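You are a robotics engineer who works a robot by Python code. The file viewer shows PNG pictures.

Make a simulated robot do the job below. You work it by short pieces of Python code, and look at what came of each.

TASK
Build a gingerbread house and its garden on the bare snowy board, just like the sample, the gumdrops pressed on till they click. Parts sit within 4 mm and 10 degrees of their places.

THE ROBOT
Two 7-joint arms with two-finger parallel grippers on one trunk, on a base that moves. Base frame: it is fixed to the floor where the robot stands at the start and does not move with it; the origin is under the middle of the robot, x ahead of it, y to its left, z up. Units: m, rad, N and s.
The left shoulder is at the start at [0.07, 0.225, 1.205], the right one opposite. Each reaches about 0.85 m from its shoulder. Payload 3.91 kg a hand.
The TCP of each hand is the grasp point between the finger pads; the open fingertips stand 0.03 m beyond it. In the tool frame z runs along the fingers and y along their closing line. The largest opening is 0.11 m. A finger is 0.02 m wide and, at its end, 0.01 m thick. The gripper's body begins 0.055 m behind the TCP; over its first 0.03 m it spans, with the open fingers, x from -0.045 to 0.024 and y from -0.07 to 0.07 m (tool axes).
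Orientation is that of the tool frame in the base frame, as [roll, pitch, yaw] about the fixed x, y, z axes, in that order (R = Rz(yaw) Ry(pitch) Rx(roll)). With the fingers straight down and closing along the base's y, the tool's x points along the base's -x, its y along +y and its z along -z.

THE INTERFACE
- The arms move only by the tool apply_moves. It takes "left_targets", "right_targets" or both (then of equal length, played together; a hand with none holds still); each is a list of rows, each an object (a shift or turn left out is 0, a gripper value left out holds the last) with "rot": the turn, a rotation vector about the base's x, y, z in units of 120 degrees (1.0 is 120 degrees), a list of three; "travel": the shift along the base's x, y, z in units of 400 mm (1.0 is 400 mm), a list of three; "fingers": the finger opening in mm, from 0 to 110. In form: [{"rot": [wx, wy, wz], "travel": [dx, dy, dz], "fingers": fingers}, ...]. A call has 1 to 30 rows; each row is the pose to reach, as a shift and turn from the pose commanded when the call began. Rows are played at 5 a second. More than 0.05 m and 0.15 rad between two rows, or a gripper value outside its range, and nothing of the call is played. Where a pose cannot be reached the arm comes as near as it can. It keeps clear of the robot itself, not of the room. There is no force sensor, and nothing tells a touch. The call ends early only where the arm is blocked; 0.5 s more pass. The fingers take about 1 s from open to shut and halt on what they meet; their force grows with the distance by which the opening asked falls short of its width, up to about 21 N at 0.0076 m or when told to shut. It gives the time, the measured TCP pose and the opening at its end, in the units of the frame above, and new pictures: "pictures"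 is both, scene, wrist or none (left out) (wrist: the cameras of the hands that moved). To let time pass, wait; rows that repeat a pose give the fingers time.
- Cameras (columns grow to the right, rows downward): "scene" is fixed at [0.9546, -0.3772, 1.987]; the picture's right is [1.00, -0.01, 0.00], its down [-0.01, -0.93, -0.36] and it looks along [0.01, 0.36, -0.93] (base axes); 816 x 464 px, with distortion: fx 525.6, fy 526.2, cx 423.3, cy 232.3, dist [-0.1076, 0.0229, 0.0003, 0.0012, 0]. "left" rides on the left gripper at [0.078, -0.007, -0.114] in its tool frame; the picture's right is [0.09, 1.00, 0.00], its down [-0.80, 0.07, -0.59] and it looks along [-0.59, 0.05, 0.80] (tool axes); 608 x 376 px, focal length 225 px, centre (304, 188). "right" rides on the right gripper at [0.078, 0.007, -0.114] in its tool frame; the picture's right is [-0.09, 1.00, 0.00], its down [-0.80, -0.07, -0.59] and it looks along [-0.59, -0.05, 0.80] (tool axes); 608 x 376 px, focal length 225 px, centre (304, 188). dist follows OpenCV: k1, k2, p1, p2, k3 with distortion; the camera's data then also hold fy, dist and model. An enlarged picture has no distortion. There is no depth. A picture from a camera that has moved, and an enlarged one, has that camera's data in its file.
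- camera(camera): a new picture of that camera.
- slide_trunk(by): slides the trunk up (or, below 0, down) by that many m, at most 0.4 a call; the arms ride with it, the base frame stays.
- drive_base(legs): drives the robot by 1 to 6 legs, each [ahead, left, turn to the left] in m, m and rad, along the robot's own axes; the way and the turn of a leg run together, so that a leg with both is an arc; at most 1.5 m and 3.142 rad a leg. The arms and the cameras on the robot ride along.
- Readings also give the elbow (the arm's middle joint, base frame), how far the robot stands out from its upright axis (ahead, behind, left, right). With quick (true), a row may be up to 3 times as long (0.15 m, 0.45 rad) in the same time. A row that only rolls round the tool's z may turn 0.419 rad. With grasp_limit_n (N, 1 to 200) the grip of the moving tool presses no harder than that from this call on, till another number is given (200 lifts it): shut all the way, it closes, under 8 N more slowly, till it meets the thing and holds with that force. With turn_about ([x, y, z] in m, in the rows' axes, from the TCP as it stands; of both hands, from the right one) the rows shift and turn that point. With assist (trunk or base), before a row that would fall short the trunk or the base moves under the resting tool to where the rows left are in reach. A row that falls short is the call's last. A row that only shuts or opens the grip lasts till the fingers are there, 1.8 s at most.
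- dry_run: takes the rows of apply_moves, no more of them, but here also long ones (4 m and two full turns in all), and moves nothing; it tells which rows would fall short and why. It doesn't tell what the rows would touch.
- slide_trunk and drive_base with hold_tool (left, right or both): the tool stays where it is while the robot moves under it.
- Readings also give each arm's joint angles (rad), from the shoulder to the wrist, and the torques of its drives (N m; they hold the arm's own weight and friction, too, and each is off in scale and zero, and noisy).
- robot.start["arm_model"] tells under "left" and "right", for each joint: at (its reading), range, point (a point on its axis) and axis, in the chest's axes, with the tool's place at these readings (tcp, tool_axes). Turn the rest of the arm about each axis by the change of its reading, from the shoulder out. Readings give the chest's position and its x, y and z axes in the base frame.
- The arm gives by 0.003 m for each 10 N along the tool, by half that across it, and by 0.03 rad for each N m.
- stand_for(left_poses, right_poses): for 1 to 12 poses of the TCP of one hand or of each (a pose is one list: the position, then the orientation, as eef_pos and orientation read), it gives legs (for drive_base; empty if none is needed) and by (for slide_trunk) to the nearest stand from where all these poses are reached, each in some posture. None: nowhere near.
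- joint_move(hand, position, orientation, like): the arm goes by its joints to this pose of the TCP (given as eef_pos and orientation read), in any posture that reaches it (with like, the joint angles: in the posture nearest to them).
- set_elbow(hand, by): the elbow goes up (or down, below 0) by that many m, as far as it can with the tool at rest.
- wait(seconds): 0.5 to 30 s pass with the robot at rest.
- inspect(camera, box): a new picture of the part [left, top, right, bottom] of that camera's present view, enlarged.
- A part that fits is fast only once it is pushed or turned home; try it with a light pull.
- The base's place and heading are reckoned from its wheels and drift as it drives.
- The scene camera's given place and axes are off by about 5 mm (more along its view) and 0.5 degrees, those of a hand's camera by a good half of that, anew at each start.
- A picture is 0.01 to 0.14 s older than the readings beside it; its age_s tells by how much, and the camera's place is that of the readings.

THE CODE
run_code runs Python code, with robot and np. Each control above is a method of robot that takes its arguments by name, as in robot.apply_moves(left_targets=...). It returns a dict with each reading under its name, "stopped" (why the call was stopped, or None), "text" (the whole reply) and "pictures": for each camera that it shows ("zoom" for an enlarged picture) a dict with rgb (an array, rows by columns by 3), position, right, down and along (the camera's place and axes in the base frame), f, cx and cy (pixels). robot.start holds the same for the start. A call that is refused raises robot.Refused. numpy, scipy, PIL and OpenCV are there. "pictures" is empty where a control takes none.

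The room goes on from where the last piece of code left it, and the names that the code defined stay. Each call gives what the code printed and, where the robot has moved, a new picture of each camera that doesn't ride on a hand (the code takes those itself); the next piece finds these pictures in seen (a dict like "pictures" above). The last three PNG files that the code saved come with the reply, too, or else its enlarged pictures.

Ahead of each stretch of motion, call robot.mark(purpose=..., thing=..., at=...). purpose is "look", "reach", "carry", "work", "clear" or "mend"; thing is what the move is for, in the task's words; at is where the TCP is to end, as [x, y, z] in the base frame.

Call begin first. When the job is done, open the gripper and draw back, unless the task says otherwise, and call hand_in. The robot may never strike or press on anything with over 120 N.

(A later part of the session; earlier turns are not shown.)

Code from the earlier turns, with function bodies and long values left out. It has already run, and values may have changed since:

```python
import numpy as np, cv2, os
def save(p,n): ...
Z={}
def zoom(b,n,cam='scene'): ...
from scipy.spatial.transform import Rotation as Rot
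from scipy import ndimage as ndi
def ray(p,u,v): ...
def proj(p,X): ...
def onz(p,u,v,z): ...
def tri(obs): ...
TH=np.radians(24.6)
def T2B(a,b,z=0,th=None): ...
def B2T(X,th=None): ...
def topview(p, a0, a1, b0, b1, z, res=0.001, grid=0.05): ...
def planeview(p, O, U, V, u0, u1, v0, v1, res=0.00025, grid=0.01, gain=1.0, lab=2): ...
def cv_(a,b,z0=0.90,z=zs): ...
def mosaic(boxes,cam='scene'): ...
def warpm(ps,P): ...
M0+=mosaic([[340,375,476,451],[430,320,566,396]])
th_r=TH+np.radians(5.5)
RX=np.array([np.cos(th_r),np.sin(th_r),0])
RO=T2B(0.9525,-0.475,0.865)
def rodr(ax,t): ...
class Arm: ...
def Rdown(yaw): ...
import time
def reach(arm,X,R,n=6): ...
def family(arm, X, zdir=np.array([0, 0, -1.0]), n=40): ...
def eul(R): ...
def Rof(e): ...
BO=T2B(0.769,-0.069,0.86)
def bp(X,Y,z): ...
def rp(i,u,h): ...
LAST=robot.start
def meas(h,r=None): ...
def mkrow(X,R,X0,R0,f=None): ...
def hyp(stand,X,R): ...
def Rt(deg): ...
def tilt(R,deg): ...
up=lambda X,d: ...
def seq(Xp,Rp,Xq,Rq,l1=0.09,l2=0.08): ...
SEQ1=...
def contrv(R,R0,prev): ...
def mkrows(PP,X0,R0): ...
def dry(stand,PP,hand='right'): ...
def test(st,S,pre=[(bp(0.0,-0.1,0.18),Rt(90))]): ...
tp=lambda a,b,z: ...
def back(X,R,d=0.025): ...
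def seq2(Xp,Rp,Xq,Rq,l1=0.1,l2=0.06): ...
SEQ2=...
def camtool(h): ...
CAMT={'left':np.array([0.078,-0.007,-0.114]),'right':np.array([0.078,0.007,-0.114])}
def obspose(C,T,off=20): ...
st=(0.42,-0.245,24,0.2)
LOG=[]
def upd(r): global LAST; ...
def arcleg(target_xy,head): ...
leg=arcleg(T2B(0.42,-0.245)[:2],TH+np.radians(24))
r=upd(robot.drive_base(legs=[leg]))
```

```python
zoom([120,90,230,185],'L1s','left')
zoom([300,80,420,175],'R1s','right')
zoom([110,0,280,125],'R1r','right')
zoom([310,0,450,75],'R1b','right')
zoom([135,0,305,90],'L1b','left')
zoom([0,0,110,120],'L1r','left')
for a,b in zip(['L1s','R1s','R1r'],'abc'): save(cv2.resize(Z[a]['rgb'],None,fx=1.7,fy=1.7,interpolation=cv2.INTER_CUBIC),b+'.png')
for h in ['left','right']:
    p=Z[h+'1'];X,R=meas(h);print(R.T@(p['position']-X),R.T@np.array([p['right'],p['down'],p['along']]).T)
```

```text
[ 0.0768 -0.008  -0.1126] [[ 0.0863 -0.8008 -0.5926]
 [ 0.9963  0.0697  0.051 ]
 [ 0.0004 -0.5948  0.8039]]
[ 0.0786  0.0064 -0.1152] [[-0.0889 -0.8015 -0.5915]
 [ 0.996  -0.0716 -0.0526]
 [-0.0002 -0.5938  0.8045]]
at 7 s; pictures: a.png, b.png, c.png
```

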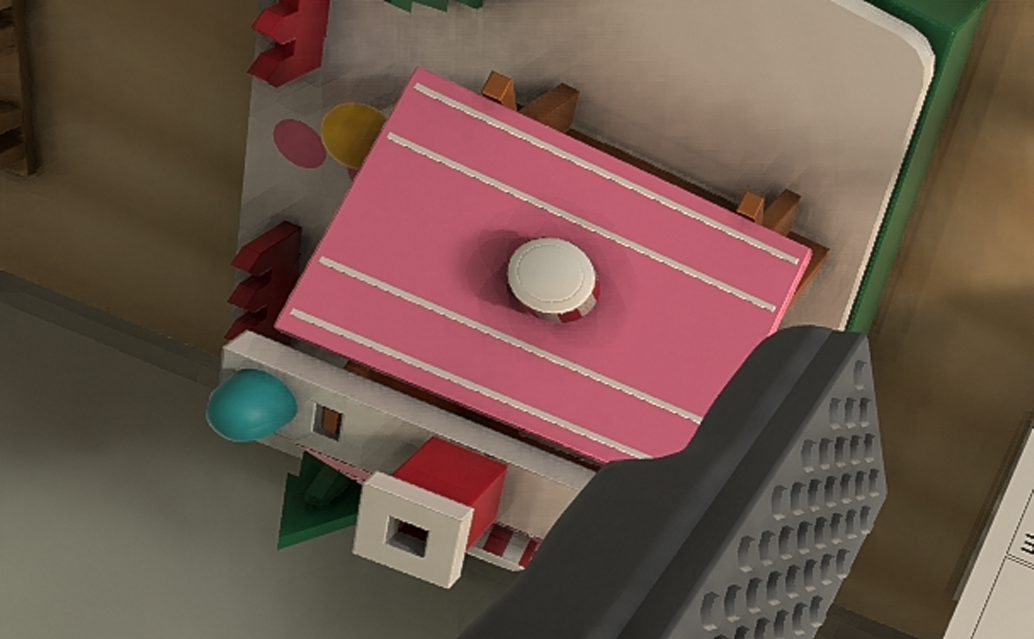

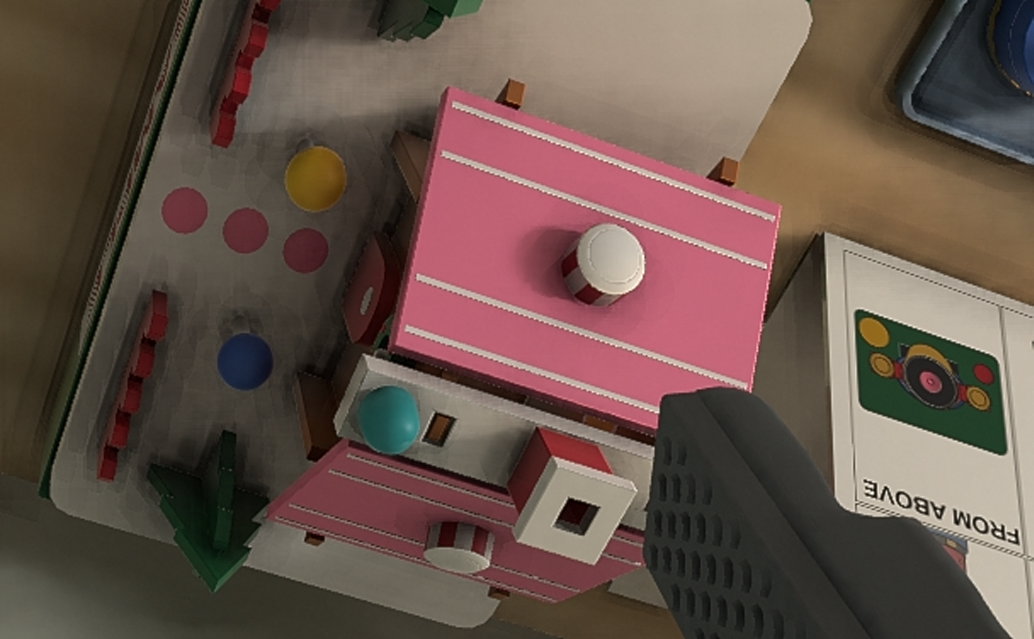

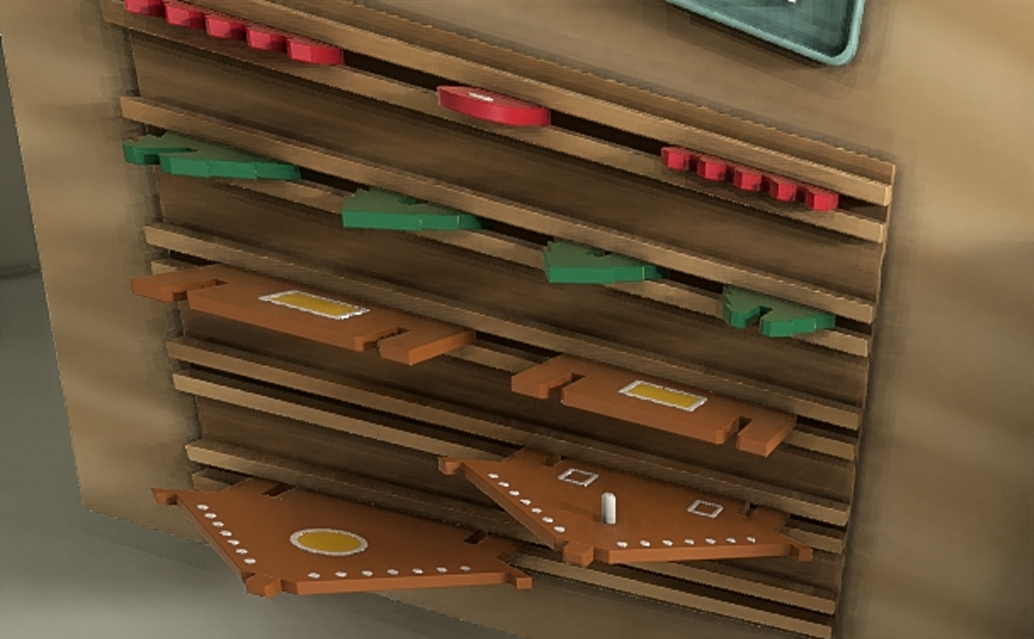

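```python
CMD={h:meas(h) for h in ['left','right']}
FING={'left':110.,'right':110.}
def dense(X0,R0,f0,W,blend=0.03):
    # W: list of (X,R,f) ; returns dense pos, rotvec(rel R0), fingers with rounded corners
    Ps=[np.r_[X0,0,0,0,f0]];prev=np.zeros(3);Rp=R0
    for w in W:
        f=w[2] if len(w)>2 and w[2] is not None else Ps[-1][6]
        rv=Rot.from_matrix(w[1]@Rp.T).as_rotvec();a=Ps[-1].copy()
        n=max(2,int(max(np.linalg.norm(w[0]-a[:3])/0.001,np.linalg.norm(rv)/0.003)))
        for t in np.arange(1,n+1)/n:
            prev=contrv(Rot.from_rotvec(rv*t).as_matrix()@Rp,R0,prev)
            Ps.append(np.r_[a[:3]+(w[0]-a[:3])*t,prev,a[6]+(f-a[6])*t])
        Rp=w[1]
    Ps=np.array(Ps)
    if blend>0 and len(W)>1:
        k=min(int(blend/0.001),len(Ps)//2-1)
        if k>1:
            ext=np.vstack([2*Ps[0]-Ps[k:0:-1],Ps,2*Ps[-1]-Ps[-2:-k-2:-1]])
            Ps=ndi.uniform_filter1d(ext,2*k+1,axis=0)[k:-k]
    return Ps
def timing(Ps,v=0.044,w=0.135,v0=0.015,v1=0.008,n=None):
    ds=np.linalg.norm(np.diff(Ps[:,:3],axis=0),axis=1);dr=np.linalg.norm(np.diff(Ps[:,3:6],axis=0),axis=1)
    d=np.maximum(np.maximum(ds,dr*v/w),1e-9);s=np.r_[0,np.cumsum(d)];m=(s[1:]+s[:-1])/2
    acc=0.012
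    vel=np.minimum(v,np.minimum(np.sqrt(min(v0,v)**2+2*acc*m),np.sqrt(min(v1,v)**2+2*acc*0.7*(s[-1]-m))))
    t=np.r_[0,np.cumsum(d/vel)];N=n or max(1,int(np.ceil(t[-1])))
    tt=np.arange(1,N+1)/N*t[-1]
    return np.stack([np.interp(tt,t,Ps[:,j]) for j in range(7)],1)
def torows(S,X0):
    return [{'travel':[float(v) for v in (s[:3]-X0)/0.4],'rot':[float(v) for v in s[3:6]/np.radians(120)],'fingers':float(np.clip(s[6],0,110))} for s in S]
def plan(h,W,blend=0.03,**kw):
    X0,R0=CMD[h];return timing(dense(X0,R0,FING[h],W,blend),**kw)
def play(plans,check=True,**kw):
    N=max(len(S) for S in plans.values())
    plans={h:np.vstack([S]+[S[-1:]]*(N-len(S))) for h,S in plans.items()}
    assert N<=30,N
    args={h+'_targets':torows(S,CMD[h][0]) for h,S in plans.items()}
    if check:
        t=robot.dry_run(**args)['text']
        if 'every row' not in t: raise RuntimeError('DRY: '+t)
    r=upd(robot.apply_moves(**args,**kw))
    for h,S in plans.items():
        CMD[h]=(S[-1,:3].copy(),Rot.from_rotvec(S[-1,3:6]).as_matrix()@CMD[h][1]);FING[h]=S[-1,6]
        X,R=meas(h)
        print(h,'rows',N,'T',B2T(X),'err mm',np.round((B2T(X)-B2T(CMD[h][0]))*1000,1),'deg',np.round(np.degrees(B2T(Rot.from_matrix(R@CMD[h][1].T).as_rotvec())),2),'w',r[h+'_width'],'stopped',r['stopped'])
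        LOG[-1]['cmd_'+h]=CMD[h]
    if r['stopped'] or 'short' in r['text']: print(r['text'])
    return r
def go(W,h='right',blend=0.03,extra={},**kw): return play({h:plan(h,W,blend,**kw)},**extra)
def mark(p,t,X): robot.mark(purpose=p,thing=t,at=[round(float(v),4) for v in X])
XL,RL=obspose(T2B(0.55,0.27,1.15),bp(0,0,0.04))
Xr=rp(2,0.081,0.19)
SR=plan('right',[(Xr,Rt(95.5),30)]);SL=plan('left',[(XL,RL)])
n=max(len(SR),len(SL));SR=plan('right',[(Xr,Rt(95.5),30)],n=n);SL=plan('left',[(XL,RL)],n=n)
print(n,B2T(CMD['right'][0]),B2T(Xr),B2T(CMD['left'][0]),B2T(XL))
mark('reach','side wall',Xr)
r=play({'right':SR,'left':SL});print(r['text'])
def snap(c,n):
    p=robot.camera(camera=c)['pictures'][c];Z[n]=p;save(p,n+'.png');return p
snap('left','L2');snap('right','R2')
```

```text
15 [ 0.9494 -0.199   1.3951] [ 1.0633 -0.5457  1.062 ] [0.7624 0.1481 1.363 ] [0.6274 0.1631 1.1087]
right rows 15 T [ 1.0611 -0.5463  1.0648] err mm [-2.2 -0.6  2.8] deg [-0.3   0.12 -0.32] w 0.0303 stopped None
left rows 15 T [0.6273 0.1615 1.111 ] err mm [-0.1 -1.5  2.3] deg [ 0.24 -0.04  0.09] w 0.1101 stopped None
t: 12.0
left_eef_pos: [0.5031, 0.408, 1.111]
left_orientation: [3.138, 0.664, 2.573]
left_width: 0.1101
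left_joint angles: [1.897, 1.679, -2.238, 2.108, -0.929, 0.36, 0.59]
left_joint torques: [6.81, -6.33, 9.5, 0.81, 0.69, 0.56, -0.11]
left_elbow: [0.1235, 0.3473, 1.4073]
right_eef_pos: [1.1922, -0.055, 1.0648]
right_orientation: [3.139, -0.005, -1.051]
right_width: 0.0303
right_joint angles: [1.744, 1.227, -2.173, 1.248, -1.169, 0.187, 0.375]
right_joint torques: [11.7, -2.23, 7.38, -1.75, -0.17, -0.11, 0.05]
right_elbow: [0.983, -0.226, 1.435]
left joints allow a turn about the tool's z of: [3.491, -2.443]
right joints allow a turn about the tool's z of: [2.618, -3.491]
trunk travel left (down, up): [-0.92, 0.02]
robot x, y, heading: [0.4856, -0.0365, 0.849]
stands out: [0.515, 0.265, 0.591, 0.645]
chest position: [0.4837, -0.0363, 1.4277]
chest axes: [[0.6565, 0.7543, -0.0028], [-0.7543, 0.6565, 0.0004], [0.0021, 0.0018, 1.0]]
at 12 s; pictures: scene, L2.png, R2.png
```

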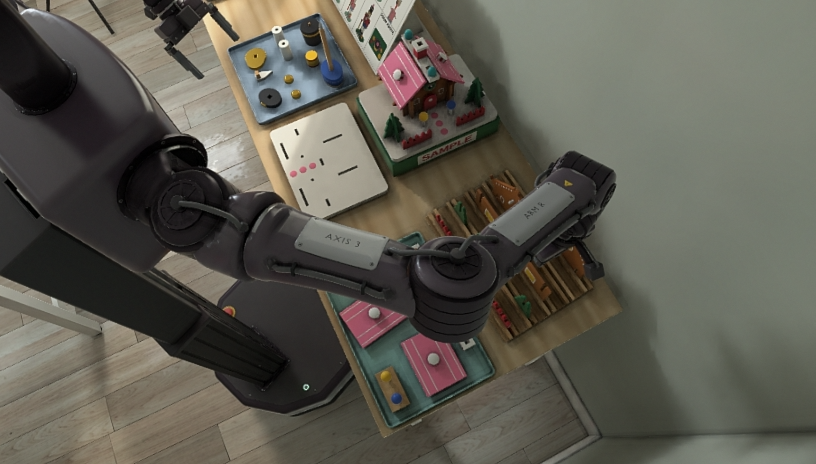

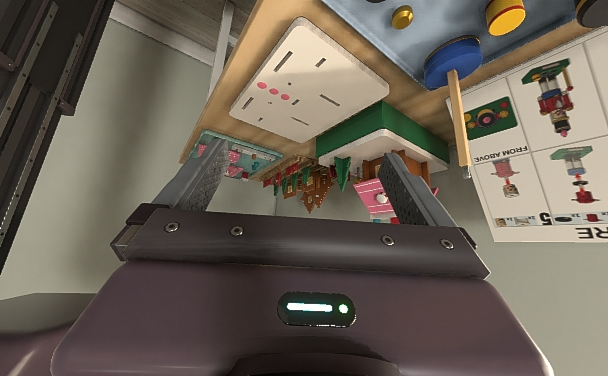

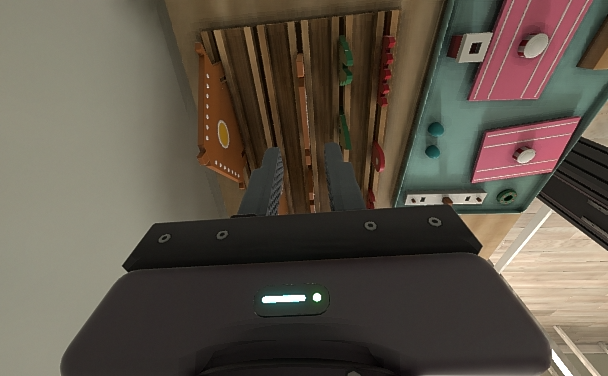

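```python
def tiles(c,box,sc=6):
    w,h=(608/sc,376/sc) if c!='scene' else (816/sc,459/sc)
    W,H=(608,376) if c!='scene' else (816,464)
    w=int(np.ceil(w));h=int(np.ceil(h));ov=8
    nx=max(1,int(np.ceil((box[2]-box[0]-ov)/(w-ov))));ny=max(1,int(np.ceil((box[3]-box[1]-ov)/(h-ov))))
    xs=np.linspace(box[0],box[2]-w,nx) if nx>1 else [(box[0]+box[2]-w)/2]
    ys=np.linspace(box[1],box[3]-h,ny) if ny>1 else [(box[1]+box[3]-h)/2]
    out=[]
    for y in ys:
        for x in xs:
            x=int(np.clip(round(x),0,W-w));y=int(np.clip(round(y),0,H-h))
            out.append(robot.inspect(camera=c,box=[x,y,x+w,y+h])['pictures']['zoom'])
    return out
class View:
    # one camera pose with several tiles; C position, R columns right,down,along (can be refined)
    def __init__(s,ts,cam):
        s.ts=ts;s.cam=cam;p=ts[0]
        s.C0=np.array(p['position']);s.R0=Rot.from_matrix(np.array([p['right'],p['down'],p['along']]).T).as_matrix()
        s.C=s.C0.copy();s.R=s.R0.copy();s.f=max(t['f'] for t in ts)
        s.cmd=CMD.get(cam);s.meas=meas(cam) if cam!='scene' else None;s.w=LAST.get(cam+'_width')
    def nrm(s,P):
        d=(np.asarray(P)-s.C)@s.R;return d[...,:2]/d[...,2:3]
    def pick(s,xy):
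        best=np.full(xy.shape[:-1],-1e9);idx=np.full(xy.shape[:-1],-1)
        for i,t in enumerate(s.ts):
            u=xy[...,0]*t['f']+t['cx']-.5;v=xy[...,1]*t['f']+t['cy']-.5;h,w=t['rgb'].shape[:2]
            m=np.minimum(np.minimum(u,w-1-u),np.minimum(v,h-1-v));sc=np.minimum(m,20)*1e3*(m<20)+(m>=20)*(2e4+t['f']*10+m)
            k=(sc>best)&(m>=0);idx[k]=i;best[k]=sc[k]
        return idx
    def sample(s,xy,idx=None,flt=False):
        idx=s.pick(xy) if idx is None else idx
        out=np.zeros(xy.shape[:-1]+(3,),np.float32 if flt else np.uint8)
        for i in np.unique(idx):
            if i<0: continue
            t=s.ts[i];u=(xy[...,0]*t['f']+t['cx']-.5).astype(np.float32);v=(xy[...,1]*t['f']+t['cy']-.5).astype(np.float32)
            im=cv2.remap(t['rgb'].astype(np.float32) if flt else t['rgb'],u,v,cv2.INTER_LINEAR if flt else cv2.INTER_CUBIC,borderMode=cv2.BORDER_REPLICATE)
            k=idx==i;out[k]=im[k]
        return out
    def ray(s,xy):
        d=s.R@np.r_[xy,1];return s.C,d/np.linalg.norm(d)
def warp(p,P):
    if isinstance(p,View):
        xy=p.nrm(P);idx=p.pick(xy);idx[((P-p.C)@p.R[:,2])<=0]=-1;return p.sample(xy,idx)
    return warpm(p,P)
F0=224.8
def crop(V,box,sc=6,gain=1.0):
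    us=(np.arange(int((box[2]-box[0])*sc))+.5)/sc+box[0];vs=(np.arange(int((box[3]-box[1])*sc))+.5)/sc+box[1]
    uu,vv=np.meshgrid(us,vs);im=V.sample(np.stack([(uu-304)/F0,(vv-188)/F0],-1))
    if gain!=1: im=(255*(im/255.)**(1/gain)).astype(np.uint8)
    return np.ascontiguousarray(im)
t0=time.time()
VL2=View(tiles('left',[222,8,420,225]),'left');VR2=View(tiles('right',[190,0,600,220]),'right');print(time.time()-t0,len(VL2.ts),len(VR2.ts))
save(crop(VL2,[222,8,420,225],5,1.2)[::-1,::-1],'a.png');save(crop(VR2,[190,5,410,220],5,1.3),'b.png');save(crop(VR2,[390,5,600,220],5,1.2),'c.png')
```

```text
9.46406078338623 12 20
at 12 s; pictures: a.png, b.png, c.png
```

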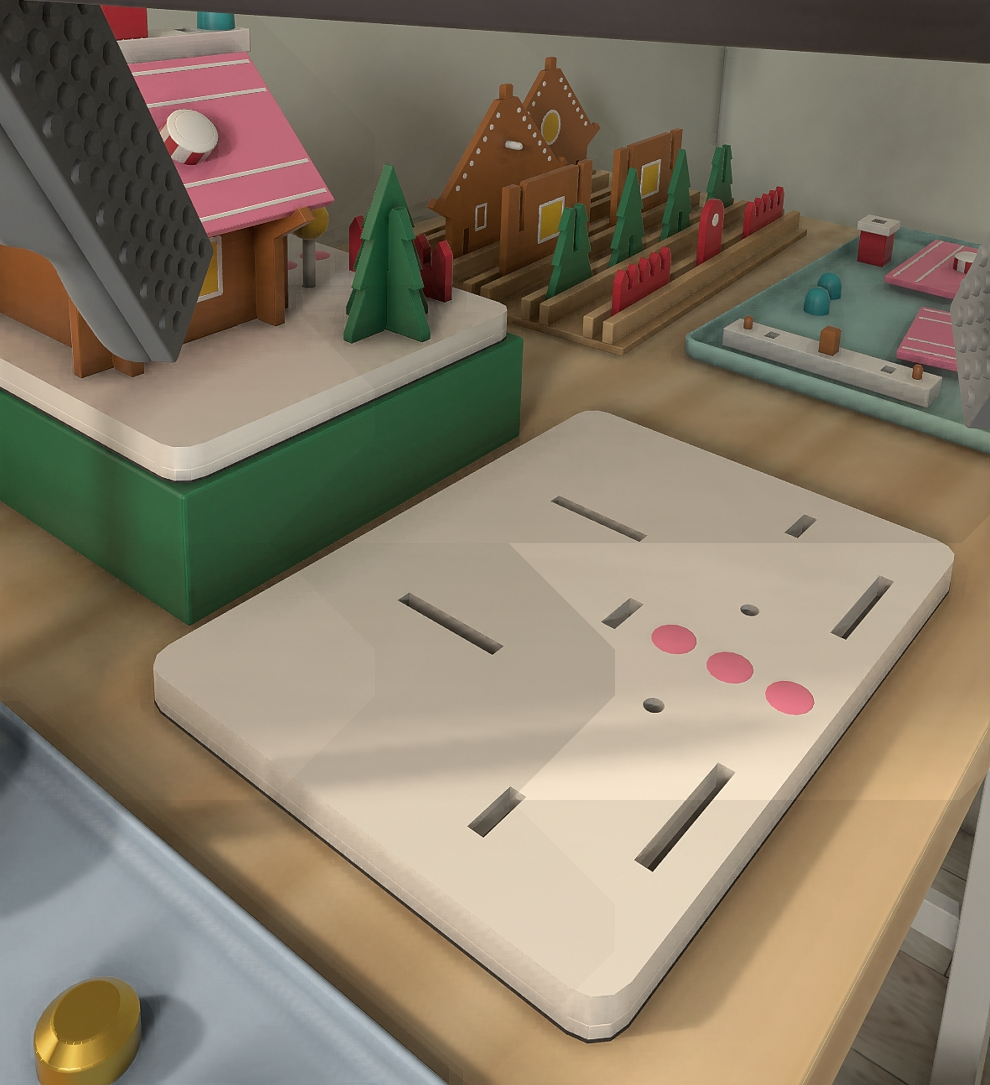

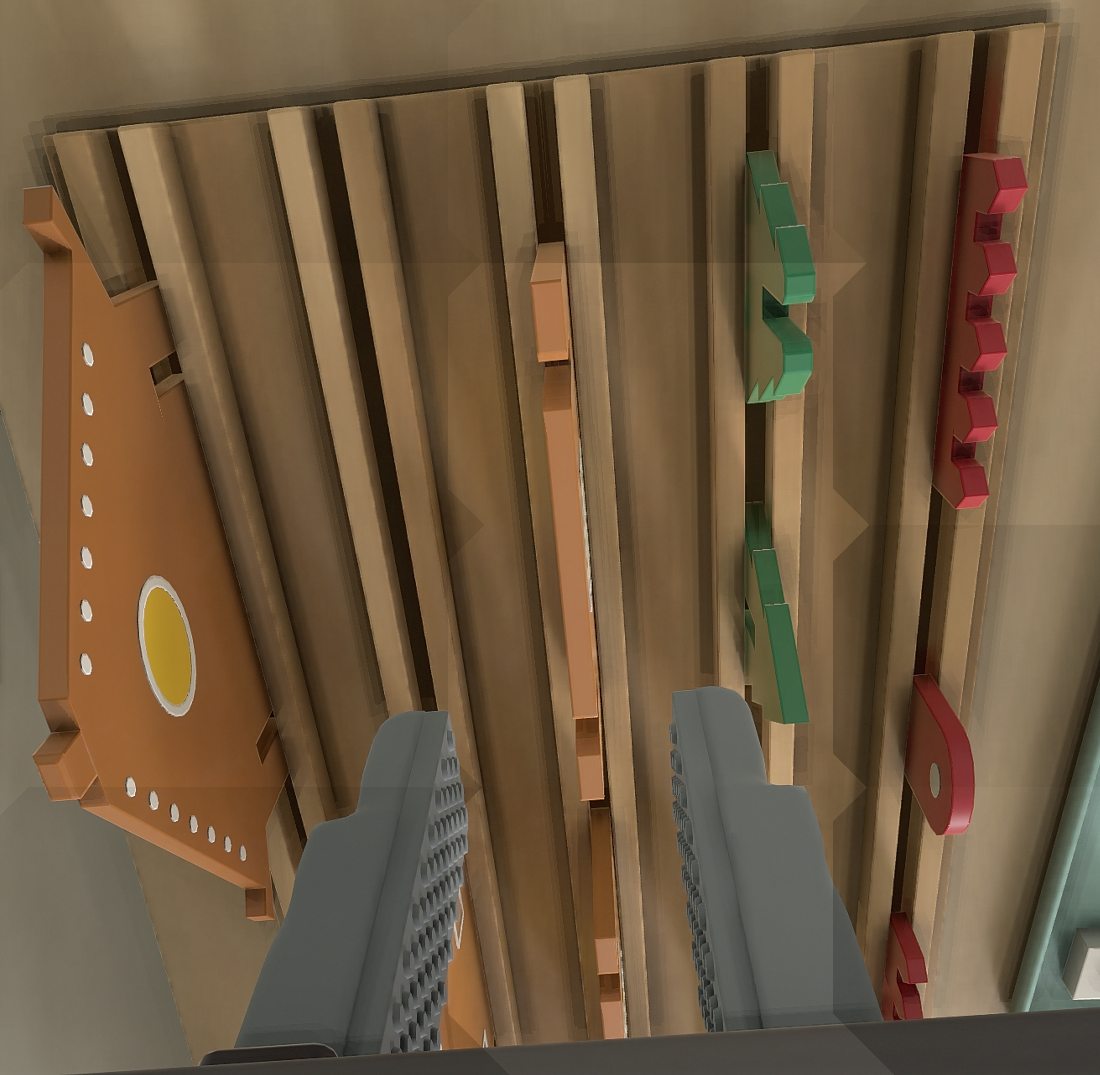

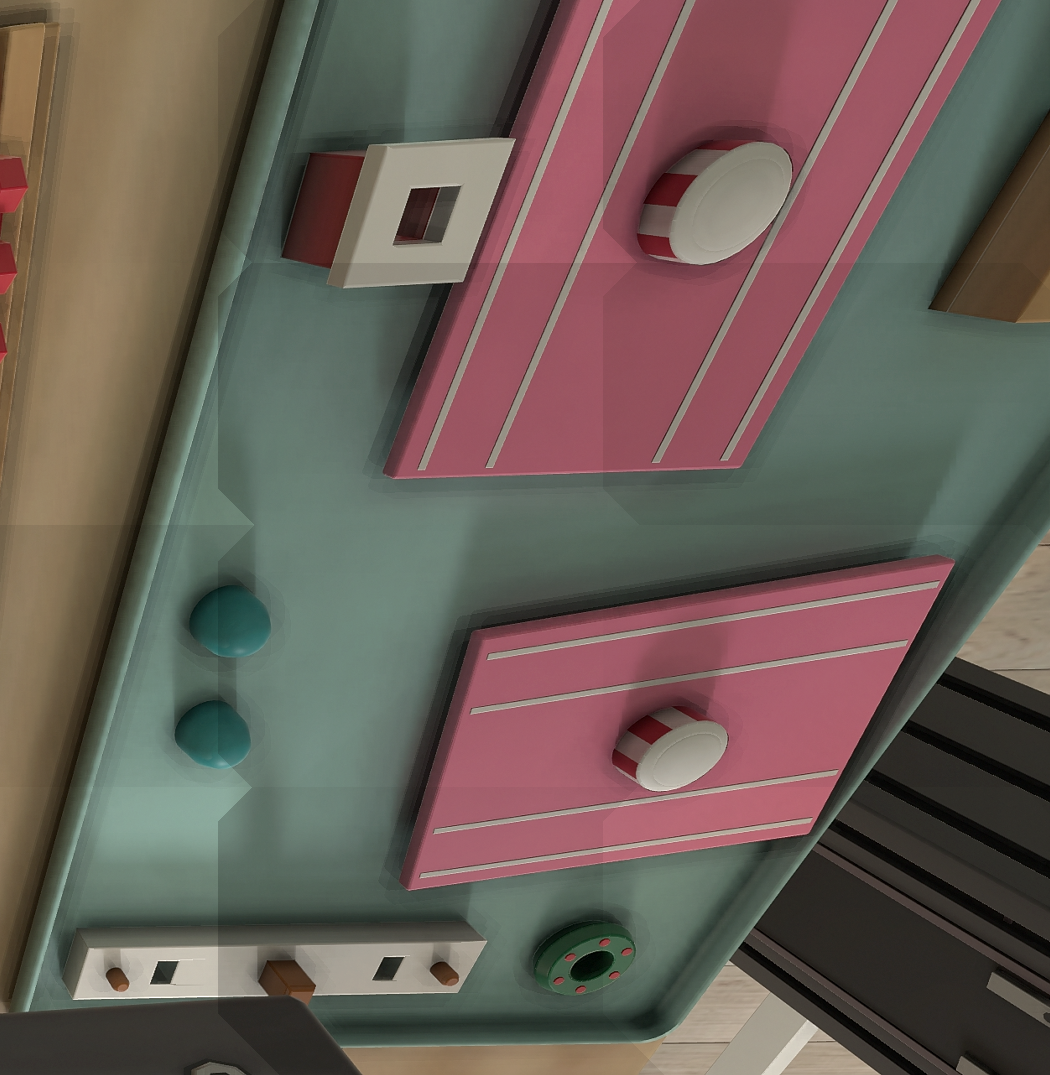

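```python
def loop(pts,closed=True):
    pts=np.asarray(pts,float);n=len(pts)
    return [(pts[i],pts[(i+1)%n]) for i in range(n if closed else n-1)]
def rect(x,y,dx,dy,z=0): return loop([(x-dx/2,y-dy/2,z),(x+dx/2,y-dy/2,z),(x+dx/2,y+dy/2,z),(x-dx/2,y+dy/2,z)])
def circ(x,y,r,z=0,n=24):
    r=r*(1+np.pi**2/(3*n*n));return loop([(x+r*np.cos(t),y+r*np.sin(t),z) for t in np.arange(n)*2*np.pi/n])
BP=dict(L=280.,W=210.,sx=35.,sy=50.,sl=51.,sw=7.,dx=-14.2,tx=-40.7,ty=108.,tl=21.,hx=-53.,hy=36.,hr=3.7,fx=-88.,fy=70.,px=-63.7,pp=25.,pr=8.8,fl=51.,dl=21.)
def board_model(p=None):
    p=p or BP;E=[]
    for s in (1,-1):
        E+=[(np.array([s*p['W']/2,-120,0]),np.array([s*p['W']/2,120,0])),(np.array([-85,s*p['L']/2,0]),np.array([85,s*p['L']/2,0]))]
        E+=rect(p['sx'],s*p['sy'],p['sl'],p['sw'])+rect(p['tx'],s*p['ty'],p['sw'],p['tl'])+rect(p['fx'],s*p['fy'],p['sw'],p['fl'])+circ(p['hx'],s*p['hy'],p['hr'],n=12)
    E+=rect(p['dx'],0,p['sw'],p['dl'])
    for k in (-1,0,1): E+=circ(p['px']+k*p['pp'],0,p['pr'],0.2)
    return dict(E=np.array(E)/1000,F=[])
def pose(X,yaw=0,R=None): return (np.array(X,float),Rot.from_euler('z',yaw).as_matrix() if R is None else R)
def app(T,P): return P@T[1].T+T[0]
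def comp(A,B): return (A[1]@B[0]+A[0],A[1]@B[1])
def inv(A): return (-A[1].T@A[0],A[1].T)
def pert(T,d): return (T[0]+T[1]@d[:3],T[1]@Rot.from_rotvec(d[3:6]).as_matrix())   # local perturbation
def inpoly(pt,poly):
    x,y=pt[:,0][:,None],pt[:,1][:,None];a=poly;b=np.roll(poly,-1,0)
    with np.errstate(all='ignore'):
        c=((a[:,1]>y)!=(b[:,1]>y))&(x<(b[:,0]-a[:,0])*(y-a[:,1])/(b[:,1]-a[:,1])+a[:,0])
    return c.sum(1)%2==1
def occluded(C,P,faces,eps=0.0006):
    occ=np.zeros(len(P),bool);D=P-C;L=np.linalg.norm(D,axis=1)
    for f in faces:
        n=np.cross(f-f[0],np.roll(f,-1,0)-f[0]).sum(0);nn=np.linalg.norm(n)
        if nn<1e-12: continue
        n/=nn
        with np.errstate(all='ignore'): t=((f[0]-C)@n)/(D@n)
        k=np.where((t>0)&(t<1-eps/L)&~occ)[0]
        if not len(k): continue
        ax=[i for i in range(3) if i!=np.argmax(np.abs(n))]
        occ[k]|=inpoly((C+D[k]*t[k,None])[:,ax],f[:,ax])
    return occ
def wfaces(M,T): return [app(T,f) for f in M['F']]
def samp(M,step=0.0012,end=0.0004):
    I=[];Tt=[]
    for i,(a,b) in enumerate(M['E']):
        L=np.linalg.norm(b-a);n=max(1,int((L-2*end)/step));I+=[i]*n;Tt+=list(0.5+(np.arange(n)-(n-1)/2)*step/L)
    return np.array(I),np.array(Tt)
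def pts(M,I,Tt): return M['E'][I,0]*(1-Tt[:,None])+M['E'][I,1]*Tt[:,None]
def measure(V,M,T,occ=[],rng_=8,step=0.0012,thr=2.0):
    I,Tt=samp(M,step);P=app(T,pts(M,I,Tt));D=(M['E'][I,1]-M['E'][I,0])@T[1].T;D/=np.linalg.norm(D,axis=1)[:,None]
    xy=V.nrm(P);idx=V.pick(xy);k=(idx>=0)&((P-V.C)@V.R[:,2]>0.02)
    k[k]=~occluded(V.C,P[k],wfaces(M,T)+list(occ))
    if getattr(V,'mask',None) is not None: k[k]=~V.mask(xy[k])
    I,Tt,P,D,xy,idx=[a[k] for a in (I,Tt,P,D,xy,idx)]
    if not len(I): return None
    tg=V.nrm(P+D*1e-4)-xy;tg/=np.linalg.norm(tg,axis=1)[:,None]+1e-15;nr=np.stack([-tg[:,1],tg[:,0]],1)
    f=np.array([t['f'] for t in V.ts])[idx];s=np.arange(-rng_-3,rng_+3.01,0.5);prof=0
    for o in (-1.5,0,1.5):
        q=xy[:,None]+(nr[:,None]*s[None,:,None]+tg[:,None]*o)/f[:,None,None]
        prof=prof+V.sample(q,np.repeat(idx[:,None],len(s),1),True)/3
    g=np.linalg.norm(ndi.gaussian_filter1d(prof,1.6,axis=1,order=1)*2,axis=2)/np.sqrt(3)
    pk=(g>=np.roll(g,1,1))&(g>np.roll(g,-1,1))&(np.abs(s)<=rng_)[None]&(g>thr)
    sc=np.where(pk,np.sqrt(g)*np.exp(-0.5*(s/(0.6*rng_))**2),0);j=sc.argmax(1);ok=sc.max(1)>0;j=np.clip(j,1,len(s)-2);r=np.arange(len(j))
    a,b,c=g[r,j-1],g[r,j],g[r,j+1];d=s[j]+0.25*(a-c)/np.minimum(a-2*b+c,-1e-6)
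    return dict(I=I[ok],T=Tt[ok],q=(xy+nr*(d/f)[:,None])[ok],n=nr[ok],f=f[ok],w=np.minimum(1,b/8)[ok]**.5,N=len(I))
def resid(m,M,T,CR):
    d=(app(T,pts(M,m['I'],m['T']))-CR[0])@CR[1];return ((d[:,:2]/d[:,2:3]-m['q'])*m['n']).sum(1)*m['f']
def fit(x0,sig,state,rngs=(20,10,5,3),step=0.0012,verbose=True,nsig=1.5):
    # state(x)-> list of (V,(C,R),M,T,occ); x in units of prior sigma
    sig=np.asarray(sig,float);u=np.zeros(len(sig));x0=np.asarray(x0,float)
    for R_ in rngs:
        st=state(x0+u*sig);ms=[]
        for V,CR,M,T,occ in st:
            V.C,V.R=CR;ms.append(measure(V,M,T,occ,R_,step))
        c=max(0.8,R_/4)
        def res(u):
            return [resid(m,s[2],s[3],s[1]) if m is not None else np.zeros(0) for m,s in zip(ms,state(x0+u*sig))]
        ww=np.concatenate([m['w'] for m in ms if m is not None])
        for it in range(3):
            r=np.concatenate(res(u));J=np.stack([(np.concatenate(res(u+1e-3*e))-r)/1e-3 for e in np.eye(len(u))],1)
            du=np.zeros(len(u))
            for k in range(5):
                w=ww**2/(1+((r+J@du)/c)**2)/nsig**2
                H=J.T@(J*w[:,None])+np.eye(len(u));du=-np.linalg.solve(H,J.T@(w*r)+u)
            u=u+du
    x=x0+u*sig
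    for V,CR,*_ in state(x): V.C,V.R=CR
    fit.sd=np.sqrt(np.diag(np.linalg.inv(H)))*sig
    if verbose: print(' | '.join('%s %d/%d med %.2f'%(s[0].cam,(np.abs(r)<1.5).sum(),m['N'],np.median(np.abs(r))) for r,m,s in zip(res(u),ms,state(x)) if m is not None and len(r)))
    return x
def overlay(V,items,box=None,sc=None,gain=1.2,occ=[],flip=False,step=0.001,mx=900):
    Ps=[];allf=list(occ)
    for M,T,*_ in items: allf+=wfaces(M,T)
    for M,T,*_ in items:
        P=app(T,pts(M,*samp(M,step,0)));P=P[(P-V.C)@V.R[:,2]>0.02];Ps.append(V.nrm(P[~occluded(V.C,P,allf)])*F0+[304,188])
    if box is None:
        q=Ps[0];box=[q[:,0].min()-6,q[:,1].min()-6,q[:,0].max()+6,q[:,1].max()+6]
    sc=sc or min(12,mx/max(box[2]-box[0],box[3]-box[1]))
    im=crop(V,box,sc,gain)
    for q,col in zip(Ps,[(0,255,255),(0,80,255),(255,255,0),(255,0,255)]*9):
        for u,v in (q-box[:2])*sc-.5: cv2.circle(im,(int(round(u*16)),int(round(v*16))),10,col,-1,cv2.LINE_AA,4)
    return im[::-1,::-1] if flip else im
def hcat(ims):
    h=max(i.shape[0] for i in ims);return np.hstack([np.pad(i,((0,h-i.shape[0]),(0,4),(0,0))) for i in ims])
VS=View(M0,'scene')
TB=pose(BO,TH)
mm=0.001;dg=np.radians(1)
VL2.C,VL2.R=VL2.C0,VL2.R0
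save(overlay(VL2,[(board_model(),TB)],flip=True),'a.png')
MB=board_model()
x=fit(np.zeros(3),[3*mm,3*mm,dg],lambda x:[(VS,(VS.C0,VS.R0),MB,pert(TB,np.r_[x[:2],0,0,0,x[2]]),[])]);print(x)
TBs=pert(TB,np.r_[x[:2],0,0,0,x[2]])
save(overlay(VS,[(MB,TBs)],sc=14),'b.png')
```

```text
scene 1036/1270 med 0.48
[ 0.0004 -0.0004  0.0034]
at 12 s; pictures: a.png, b.png
```

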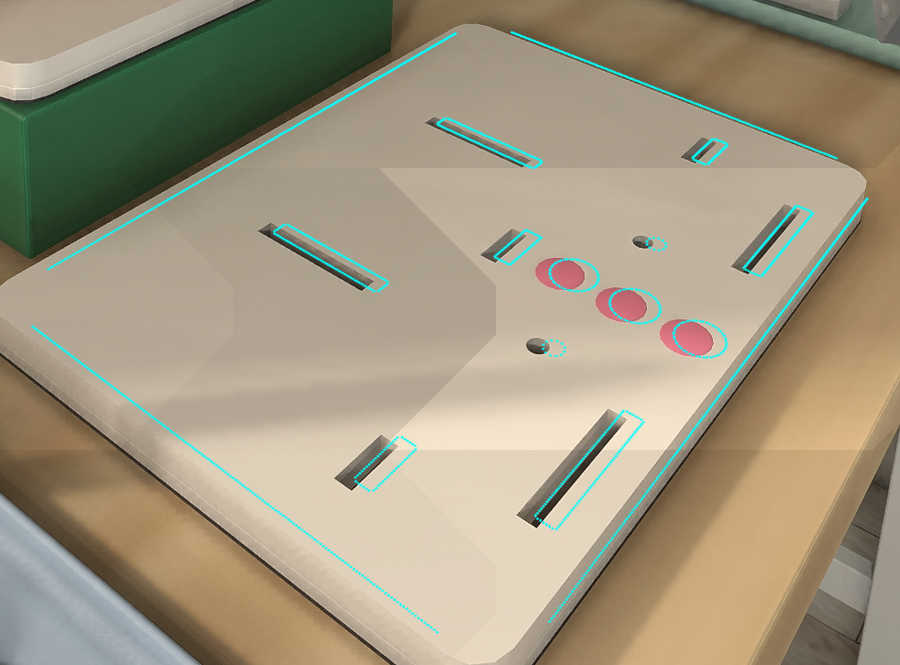

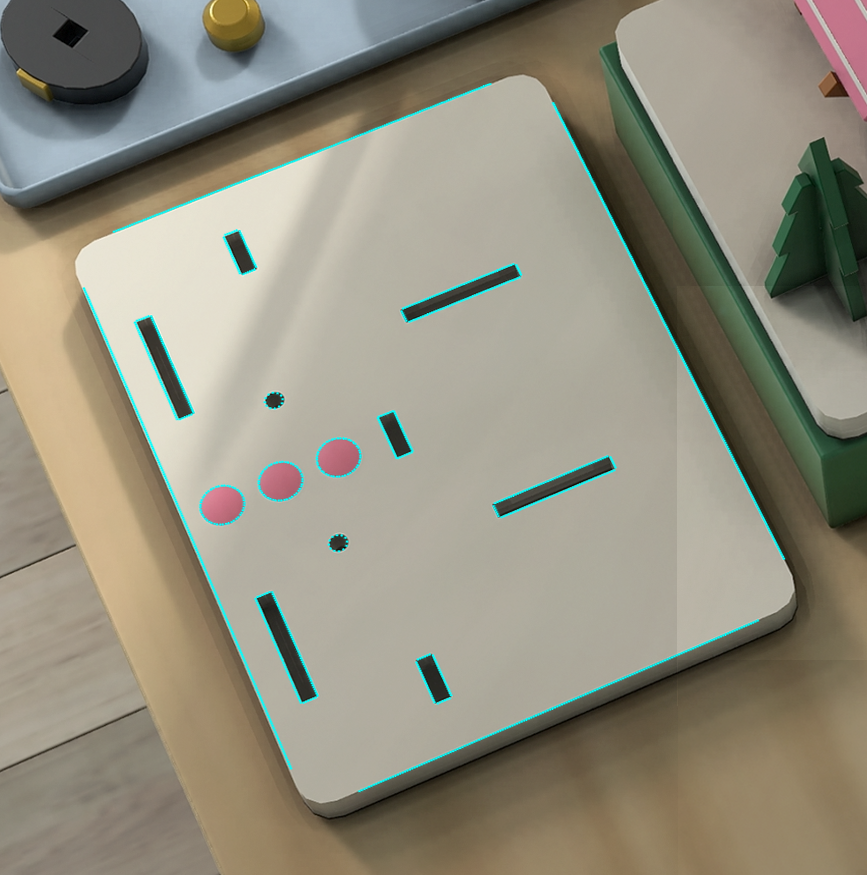

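```python
keys=[k for k in BP if k not in('L',)]
def CRp(V,d): return pert((V.C0,V.R0),d)
VR1b=View([Z['R1b']],'right');VL1b=View([Z['L1b']],'left')
TB=pose(BO+T2B(0.004,0.003,0),TH)
x=fit(np.zeros(6),[6*mm]*3+[0.2*dg,0.2*dg,dg],lambda x:[(VL2,(VL2.C0,VL2.R0),MB,pert(TB,x),[])],rngs=(40,25,12,6,3));TBl=pert(TB,x);print(B2T(TBl[0]),np.degrees(eul(TBl[1])))
def st(x):
    M=board_model({**BP,**{k:BP[k]+v for k,v in zip(keys,x[12:])}})
    return [(VS,(VS.C0,VS.R0),M,pert(TBs,x[:6]),[]),(VL2,(VL2.C0,VL2.R0),M,pert(TBl,x[6:12]),[])]
x=fit(np.zeros(12+len(keys)),([5*mm]*3+[dg]*3)*2+[1]*len(keys),st,rngs=(6,3,3))
BP2={**BP,**{k:round(BP[k]+v,2) for k,v in zip(keys,x[12:])}};print(BP2)
TBs=pert(TBs,x[:6]);TBl=pert(TBl,x[6:12])
for T in (TBs,TBl): print(B2T(T[0]),np.degrees(eul(T[1])))
MB=board_model(BP2)
for V in (VR1b,VL1b):
    x=fit(np.zeros(6),[4*mm]*3+[0.1*dg,0.1*dg,dg],lambda x:[(V,(V.C0,V.R0),MB,pert(pose(TBl[0],TH),x),[])],rngs=(30,15,8,4,3));T=pert(pose(TBl[0],TH),x);V.TB=T;print(B2T(T[0]),np.degrees(eul(T[1])))
save(overlay(VL2,[(MB,TBl)],flip=True),'a.png');save(overlay(VR1b,[(MB,VR1b.TB)],box=[310,0,450,75]),'b.png')
```

```text
left 725/1270 med 0.59
[ 0.7668 -0.0509  0.8696] [ 0.1556  1.6668 24.6231]
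scene 1256/1256 med 0.14 | left 895/1256 med 0.35
{'L': 280.0, 'W': np.float64(209.41), 'sx': np.float64(34.82), 'sy': np.float64(50.07), 'sl': np.float64(50.61), 'sw': np.float64(6.61), 'dx': np.float64(-13.75), 'tx': np.float64(-40.08), 'ty': np.float64(108.01), 'tl': np.float64(20.71), 'hx': np.float64(-51.93), 'hy': np.float64(36.01), 'hr': np.float64(3.81), 'fx': np.float64(-86.8), 'fy': np.float64(70.08), 'px': np.float64(-62.91), 'pp': np.float64(24.95), 'pr': np.float64(8.88), 'fl': np.float64(50.74), 'dl': np.float64(20.76)}
[ 0.7686 -0.0733  0.8666] [-0.7278 -0.2883 24.7192]
[ 0.7683 -0.0541  0.8669] [-0.2038  0.7522 24.4224]
right 472/472 med 0.08
[ 0.7703 -0.0625  0.8644] [ 0.0029 -0.0071 24.821 ]
left 612/612 med 0.12
[ 0.7674 -0.0604  0.8644] [ 0.1072  0.0439 24.5838]
at 12 s; pictures: a.png, b.png
```

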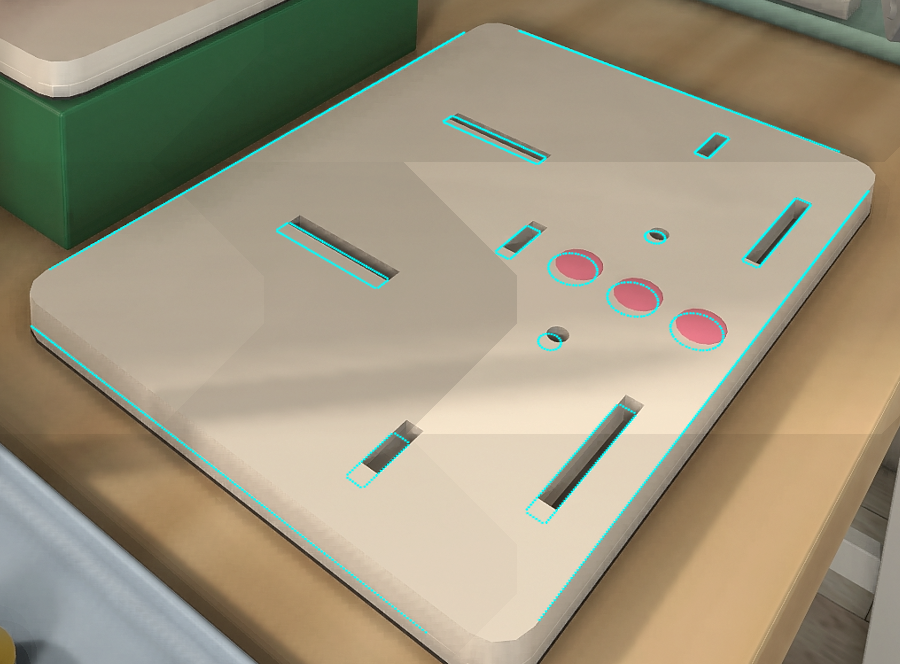

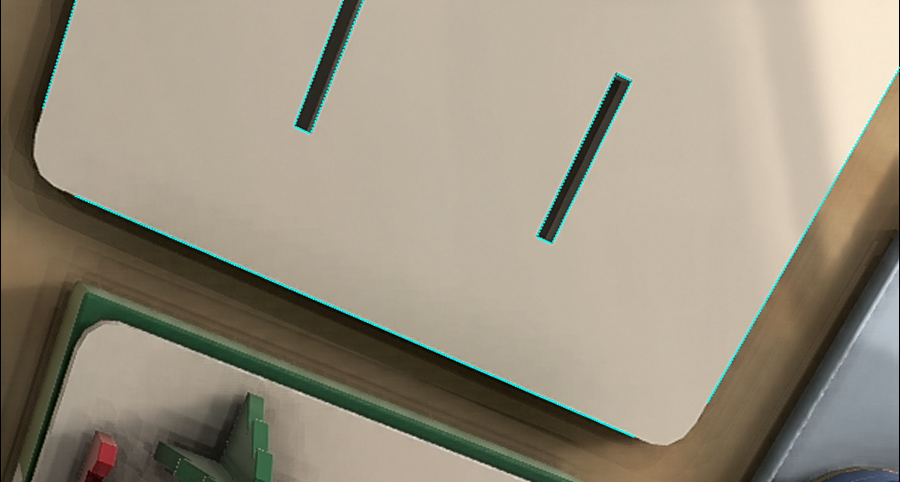

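```python
def coarse(V,M,T,occ=[],rad=0.008,step=0.002):
    # returns world shift of the object (across the view) that best matches edges
    I,Tt=samp(M,step);P=app(T,pts(M,I,Tt));D=(M['E'][I,1]-M['E'][I,0])@T[1].T;D/=np.linalg.norm(D,axis=1)[:,None]
    xy=V.nrm(P);k=(V.pick(xy)>=0)&((P-V.C)@V.R[:,2]>0.02);k[k]=~occluded(V.C,P[k],wfaces(M,T)+list(occ))
    if getattr(V,'mask',None) is not None: k[k]=~V.mask(xy[k])
    P,D,xy=P[k],D[k],xy[k];idx=V.pick(xy)
    tg=V.nrm(P+D*1e-4)-xy;tg/=np.linalg.norm(tg,axis=1)[:,None]+1e-15;nr=np.stack([-tg[:,1],tg[:,0]],1)
    v=P.mean(0)-V.C;dist=np.linalg.norm(v);v/=dist;e1=np.cross(v,V.R[:,1]);e1/=np.linalg.norm(e1);e2=np.cross(v,e1)
    J=np.stack([((V.nrm(P+e*1e-4)-xy)*nr).sum(1)/1e-4*V.f for e in (e1,e2)],1)
    Rm=int(np.abs(J).sum(1).max()*rad)+4;s=np.arange(-Rm,Rm+1.)
    q=xy[:,None]+nr[:,None]*s[None,:,None]/V.f;id2=V.pick(q)
    prof=V.sample(q,id2,True);g=np.linalg.norm(ndi.gaussian_filter1d(prof,1.5,axis=1,order=1),axis=2)
    g[ndi.maximum_filter1d(id2,7,axis=1)!=ndi.minimum_filter1d(id2,7,axis=1)]=0
    g=ndi.gaussian_filter1d(np.sqrt(np.minimum(g,15)),1.5,axis=1)
    gs=np.linspace(-rad,rad,61);G=np.stack(np.meshgrid(gs,gs),-1).reshape(-1,2)
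    j=np.clip(np.round(G@J.T+Rm).astype(int),0,len(s)-1);sc=g[np.arange(len(P))[None],j].mean(1)
    b=G[sc.argmax()];return e1*b[0]+e2*b[1]
TB=pose(T2B(0.769,-0.0615,0.8644),TH+0.1*dg)
d=coarse(VL2,MB,TB);print(d);TBl=(TB[0]+d,TB[1])
x=fit(np.zeros(6),[4*mm]*3+[0.5*dg]*3,lambda x:[(VL2,(VL2.C0,VL2.R0),MB,pert(TBl,x),[])],rngs=(8,5,3));TBl=pert(TBl,x)
x=fit(np.zeros(12+len(keys)),([5*mm]*3+[dg]*3)*2+[1]*len(keys),st,rngs=(6,3,3))
BP2={**BP,**{k:round(float(BP[k]+v),2) for k,v in zip(keys,x[12:])}};print(BP2)
TBs=pert(TBs,x[:6]);TBl=pert(TBl,x[6:12])
for T in (TBs,TBl): print(B2T(T[0]),np.degrees(eul(T[1])))
MB=board_model(BP2)
save(overlay(VL2,[(MB,TBl)],flip=True),'a.png')
```

```text
[ 0.0005  0.0009 -0.0001]
left 1225/1256 med 0.16
scene 1256/1256 med 0.06 | left 1224/1256 med 0.06
{'L': 280.0, 'W': 210.22, 'sx': 34.99, 'sy': 50.0, 'sl': 50.75, 'sw': 6.66, 'dx': -13.58, 'tx': -40.05, 'ty': 107.96, 'tl': 20.7, 'hx': -52.07, 'hy': 36.0, 'hr': 3.83, 'fx': -87.05, 'fy': 69.99, 'px': -63.14, 'pp': 25.01, 'pr': 8.87, 'fl': 50.67, 'dl': 20.76}
[ 0.7688 -0.071   0.8626] [-0.3856 -0.305  24.7234]
[ 0.7708 -0.0628  0.863 ] [ 0.2975  0.0994 24.6795]
at 12 s; pictures: a.png
```

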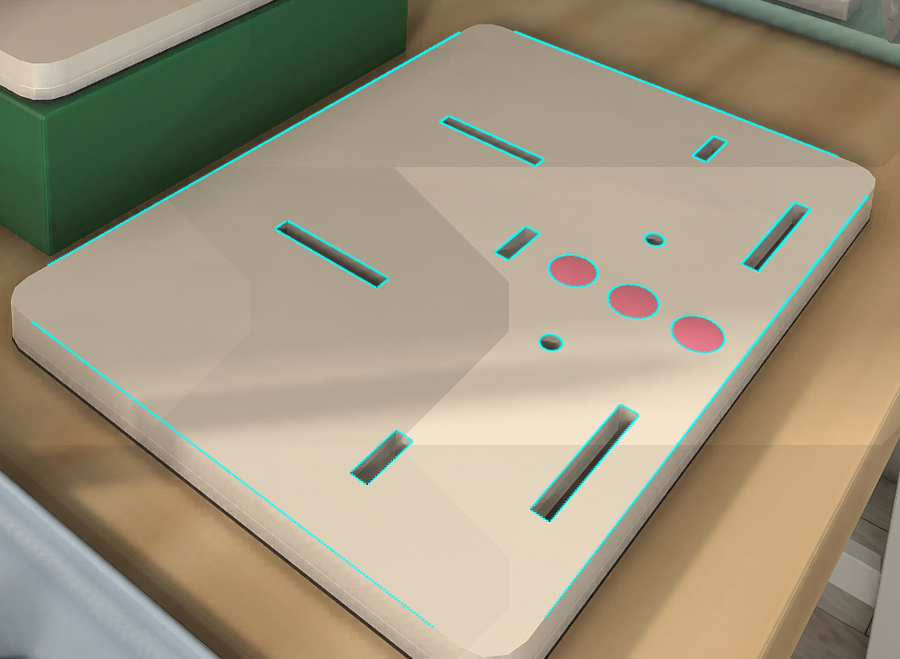

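```python
BP.update(dict(W=210.1,sx=35,sy=50,sl=50.75,sw=6.7,dx=-13.55,tx=-40,ty=108,tl=20.75,hx=-52,hy=36,hr=3.85,fx=-87,fy=70,px=-63.1,pp=25,pr=8.87,fl=50.75,dl=20.75));MB=board_model()
TBw=pose(T2B(0.770,-0.062,0.864),np.radians(24.7))
def fixcam(V,Tv,Tw): V.C,V.R=comp(comp(Tw,inv(Tv)),(V.C0,V.R0));V.CR=(V.C,V.R)
fixcam(VS,TBs,TBw);fixcam(VL2,TBl,TBw)
def extrude(poly,t=6.,decal=[]):
    poly=np.array(poly,float);A=np.c_[np.full(len(poly),-t/2),poly];B=np.c_[np.full(len(poly),t/2),poly]
    E=loop(A)+loop(B);F=[A,B];n=len(poly)
    for i in range(n):
        j=(i+1)%n;F.append(np.array([A[i],A[j],B[j],B[i]]))
        d0=poly[i]-poly[i-1];d1=poly[j]-poly[i]
        if d0@d1/np.linalg.norm(d0)/np.linalg.norm(d1)<0.9: E.append((A[i],B[i]))
    return dict(E=np.array(E+list(decal))/1000,F=[f/1000 for f in F])
def sym(half): return [tuple(p) for p in half]+[(-y,z) for y,z in half[::-1] if y!=0]
def box(x,y,z0,z1,dx,dy):
    a=np.array([(x-dx/2,y-dy/2,z0),(x+dx/2,y-dy/2,z0),(x+dx/2,y+dy/2,z0),(x-dx/2,y+dy/2,z0)],float);b=a.copy();b[:,2]=z1
    return dict(E=np.array(loop(a)+loop(b)+list(zip(a,b)))/1000,F=[f/1000 for f in [a,b]+[np.array([a[i],a[(i+1)%4],b[(i+1)%4],b[i]]) for i in range(4)]])
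def join(*Ms): return dict(E=np.concatenate([M['E'] for M in Ms]),F=sum([M['F'] for M in Ms],[]))
RP=dict(pitch=50.,g=7.5,rw=8.,L=340.,h=14.)
def rack_model(p=None):
    p=p or RP;Ms=[box(i*p['pitch']+s*(p['g']+p['rw'])/2,0,-p['h'],0,p['rw'],p['L']) for i in range(5) for s in (-1,1)]
    M=join(*Ms);M['E']=np.concatenate([m['E'][4:8] for m in Ms]);return M
WP=dict(L=116.,H=70.,hs=35.,sw=6.8,ch=1.5,cz=3.,t=6.,tab=10.,tw=50.,tc=0.01,wy=17.,w0=17.,w1=47.)
def wall_model(p=None):
    p=p or WP;s=p['sw']/2
    half=[(p['tw']/2-p['tc'],-p['tab']),(p['tw']/2,-p['tab']+max(p['tc'],0.01)),(p['tw']/2,0),(p['L']/2,0),(p['L']/2,p['H']),(40+s+p['ch'],p['H']),(40+s,p['H']-p['cz']),(40+s,p['hs']),(40-s,p['hs']),(40-s,p['H']-p['cz']),(40-s-p['ch'],p['H'])]
    return extrude(sym(half),p['t'])
GP=dict(W=67.5,zn=48.,ey=90.,ez=62.,sy=85.5,sz=67.,ny=80.5,nz=61.5,py=12.,pz=129.,ty=5.,tz=139.,hs=35.,sw=6.8,t=6.,tc=1.)
def gable_model(p=None):
    p=p or GP;s=p['sw']/2
    half=[(50-s,0),(50-s,p['hs']),(50+s,p['hs']),(50+s,0),(p['W'],0),(p['W'],p['zn']),(p['ey'],p['ez']),(p['sy'],p['sz']),(p['ny'],p['nz']),(p['py'],p['pz']),(p['ty'],p['pz']),(p['ty'],p['tz']-p['tc']),(p['ty']-p['tc'],p['tz'])]
    return extrude(sym(half),p['t'])
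# rack pose from scene
TRs=pose(np.r_[(RO+RX*0.0037)[:2],0.865],th_r)
o=VS.C0;TRs=(o+(TRs[0]-o)*0.993,TRs[1])
TR=comp(comp(TBw,inv(TBs)),TRs);TR=pose(TR[0],eul(TR[1])[2]);print(B2T(TR[0]),np.degrees(eul(TR[1])))
MR=rack_model()
def inrack(TR,i,u,z): return comp(TR,pose([0.05*i,-u,z]))
items=[(MR,TR),(wall_model(),inrack(TR,2,0.0805,-0.004)),(gable_model(),inrack(TR,4,0.0705,-0.014)),(gable_model(),inrack(TR,3,-0.069,-0.014)),(wall_model(),inrack(TR,2,-0.080,-0.004))]
VR2.C,VR2.R=VR2.C0,VR2.R0
save(overlay(VR2,items,box=[190,5,410,220],sc=5),'a.png');save(overlay(VS,items,mx=1100),'b.png');save(overlay(VL2,items,flip=True),'c.png')
```

```text
[ 0.9555 -0.4676  0.8705] [ 0.      0.     30.0786]
at 12 s; pictures: a.png, b.png, c.png
```

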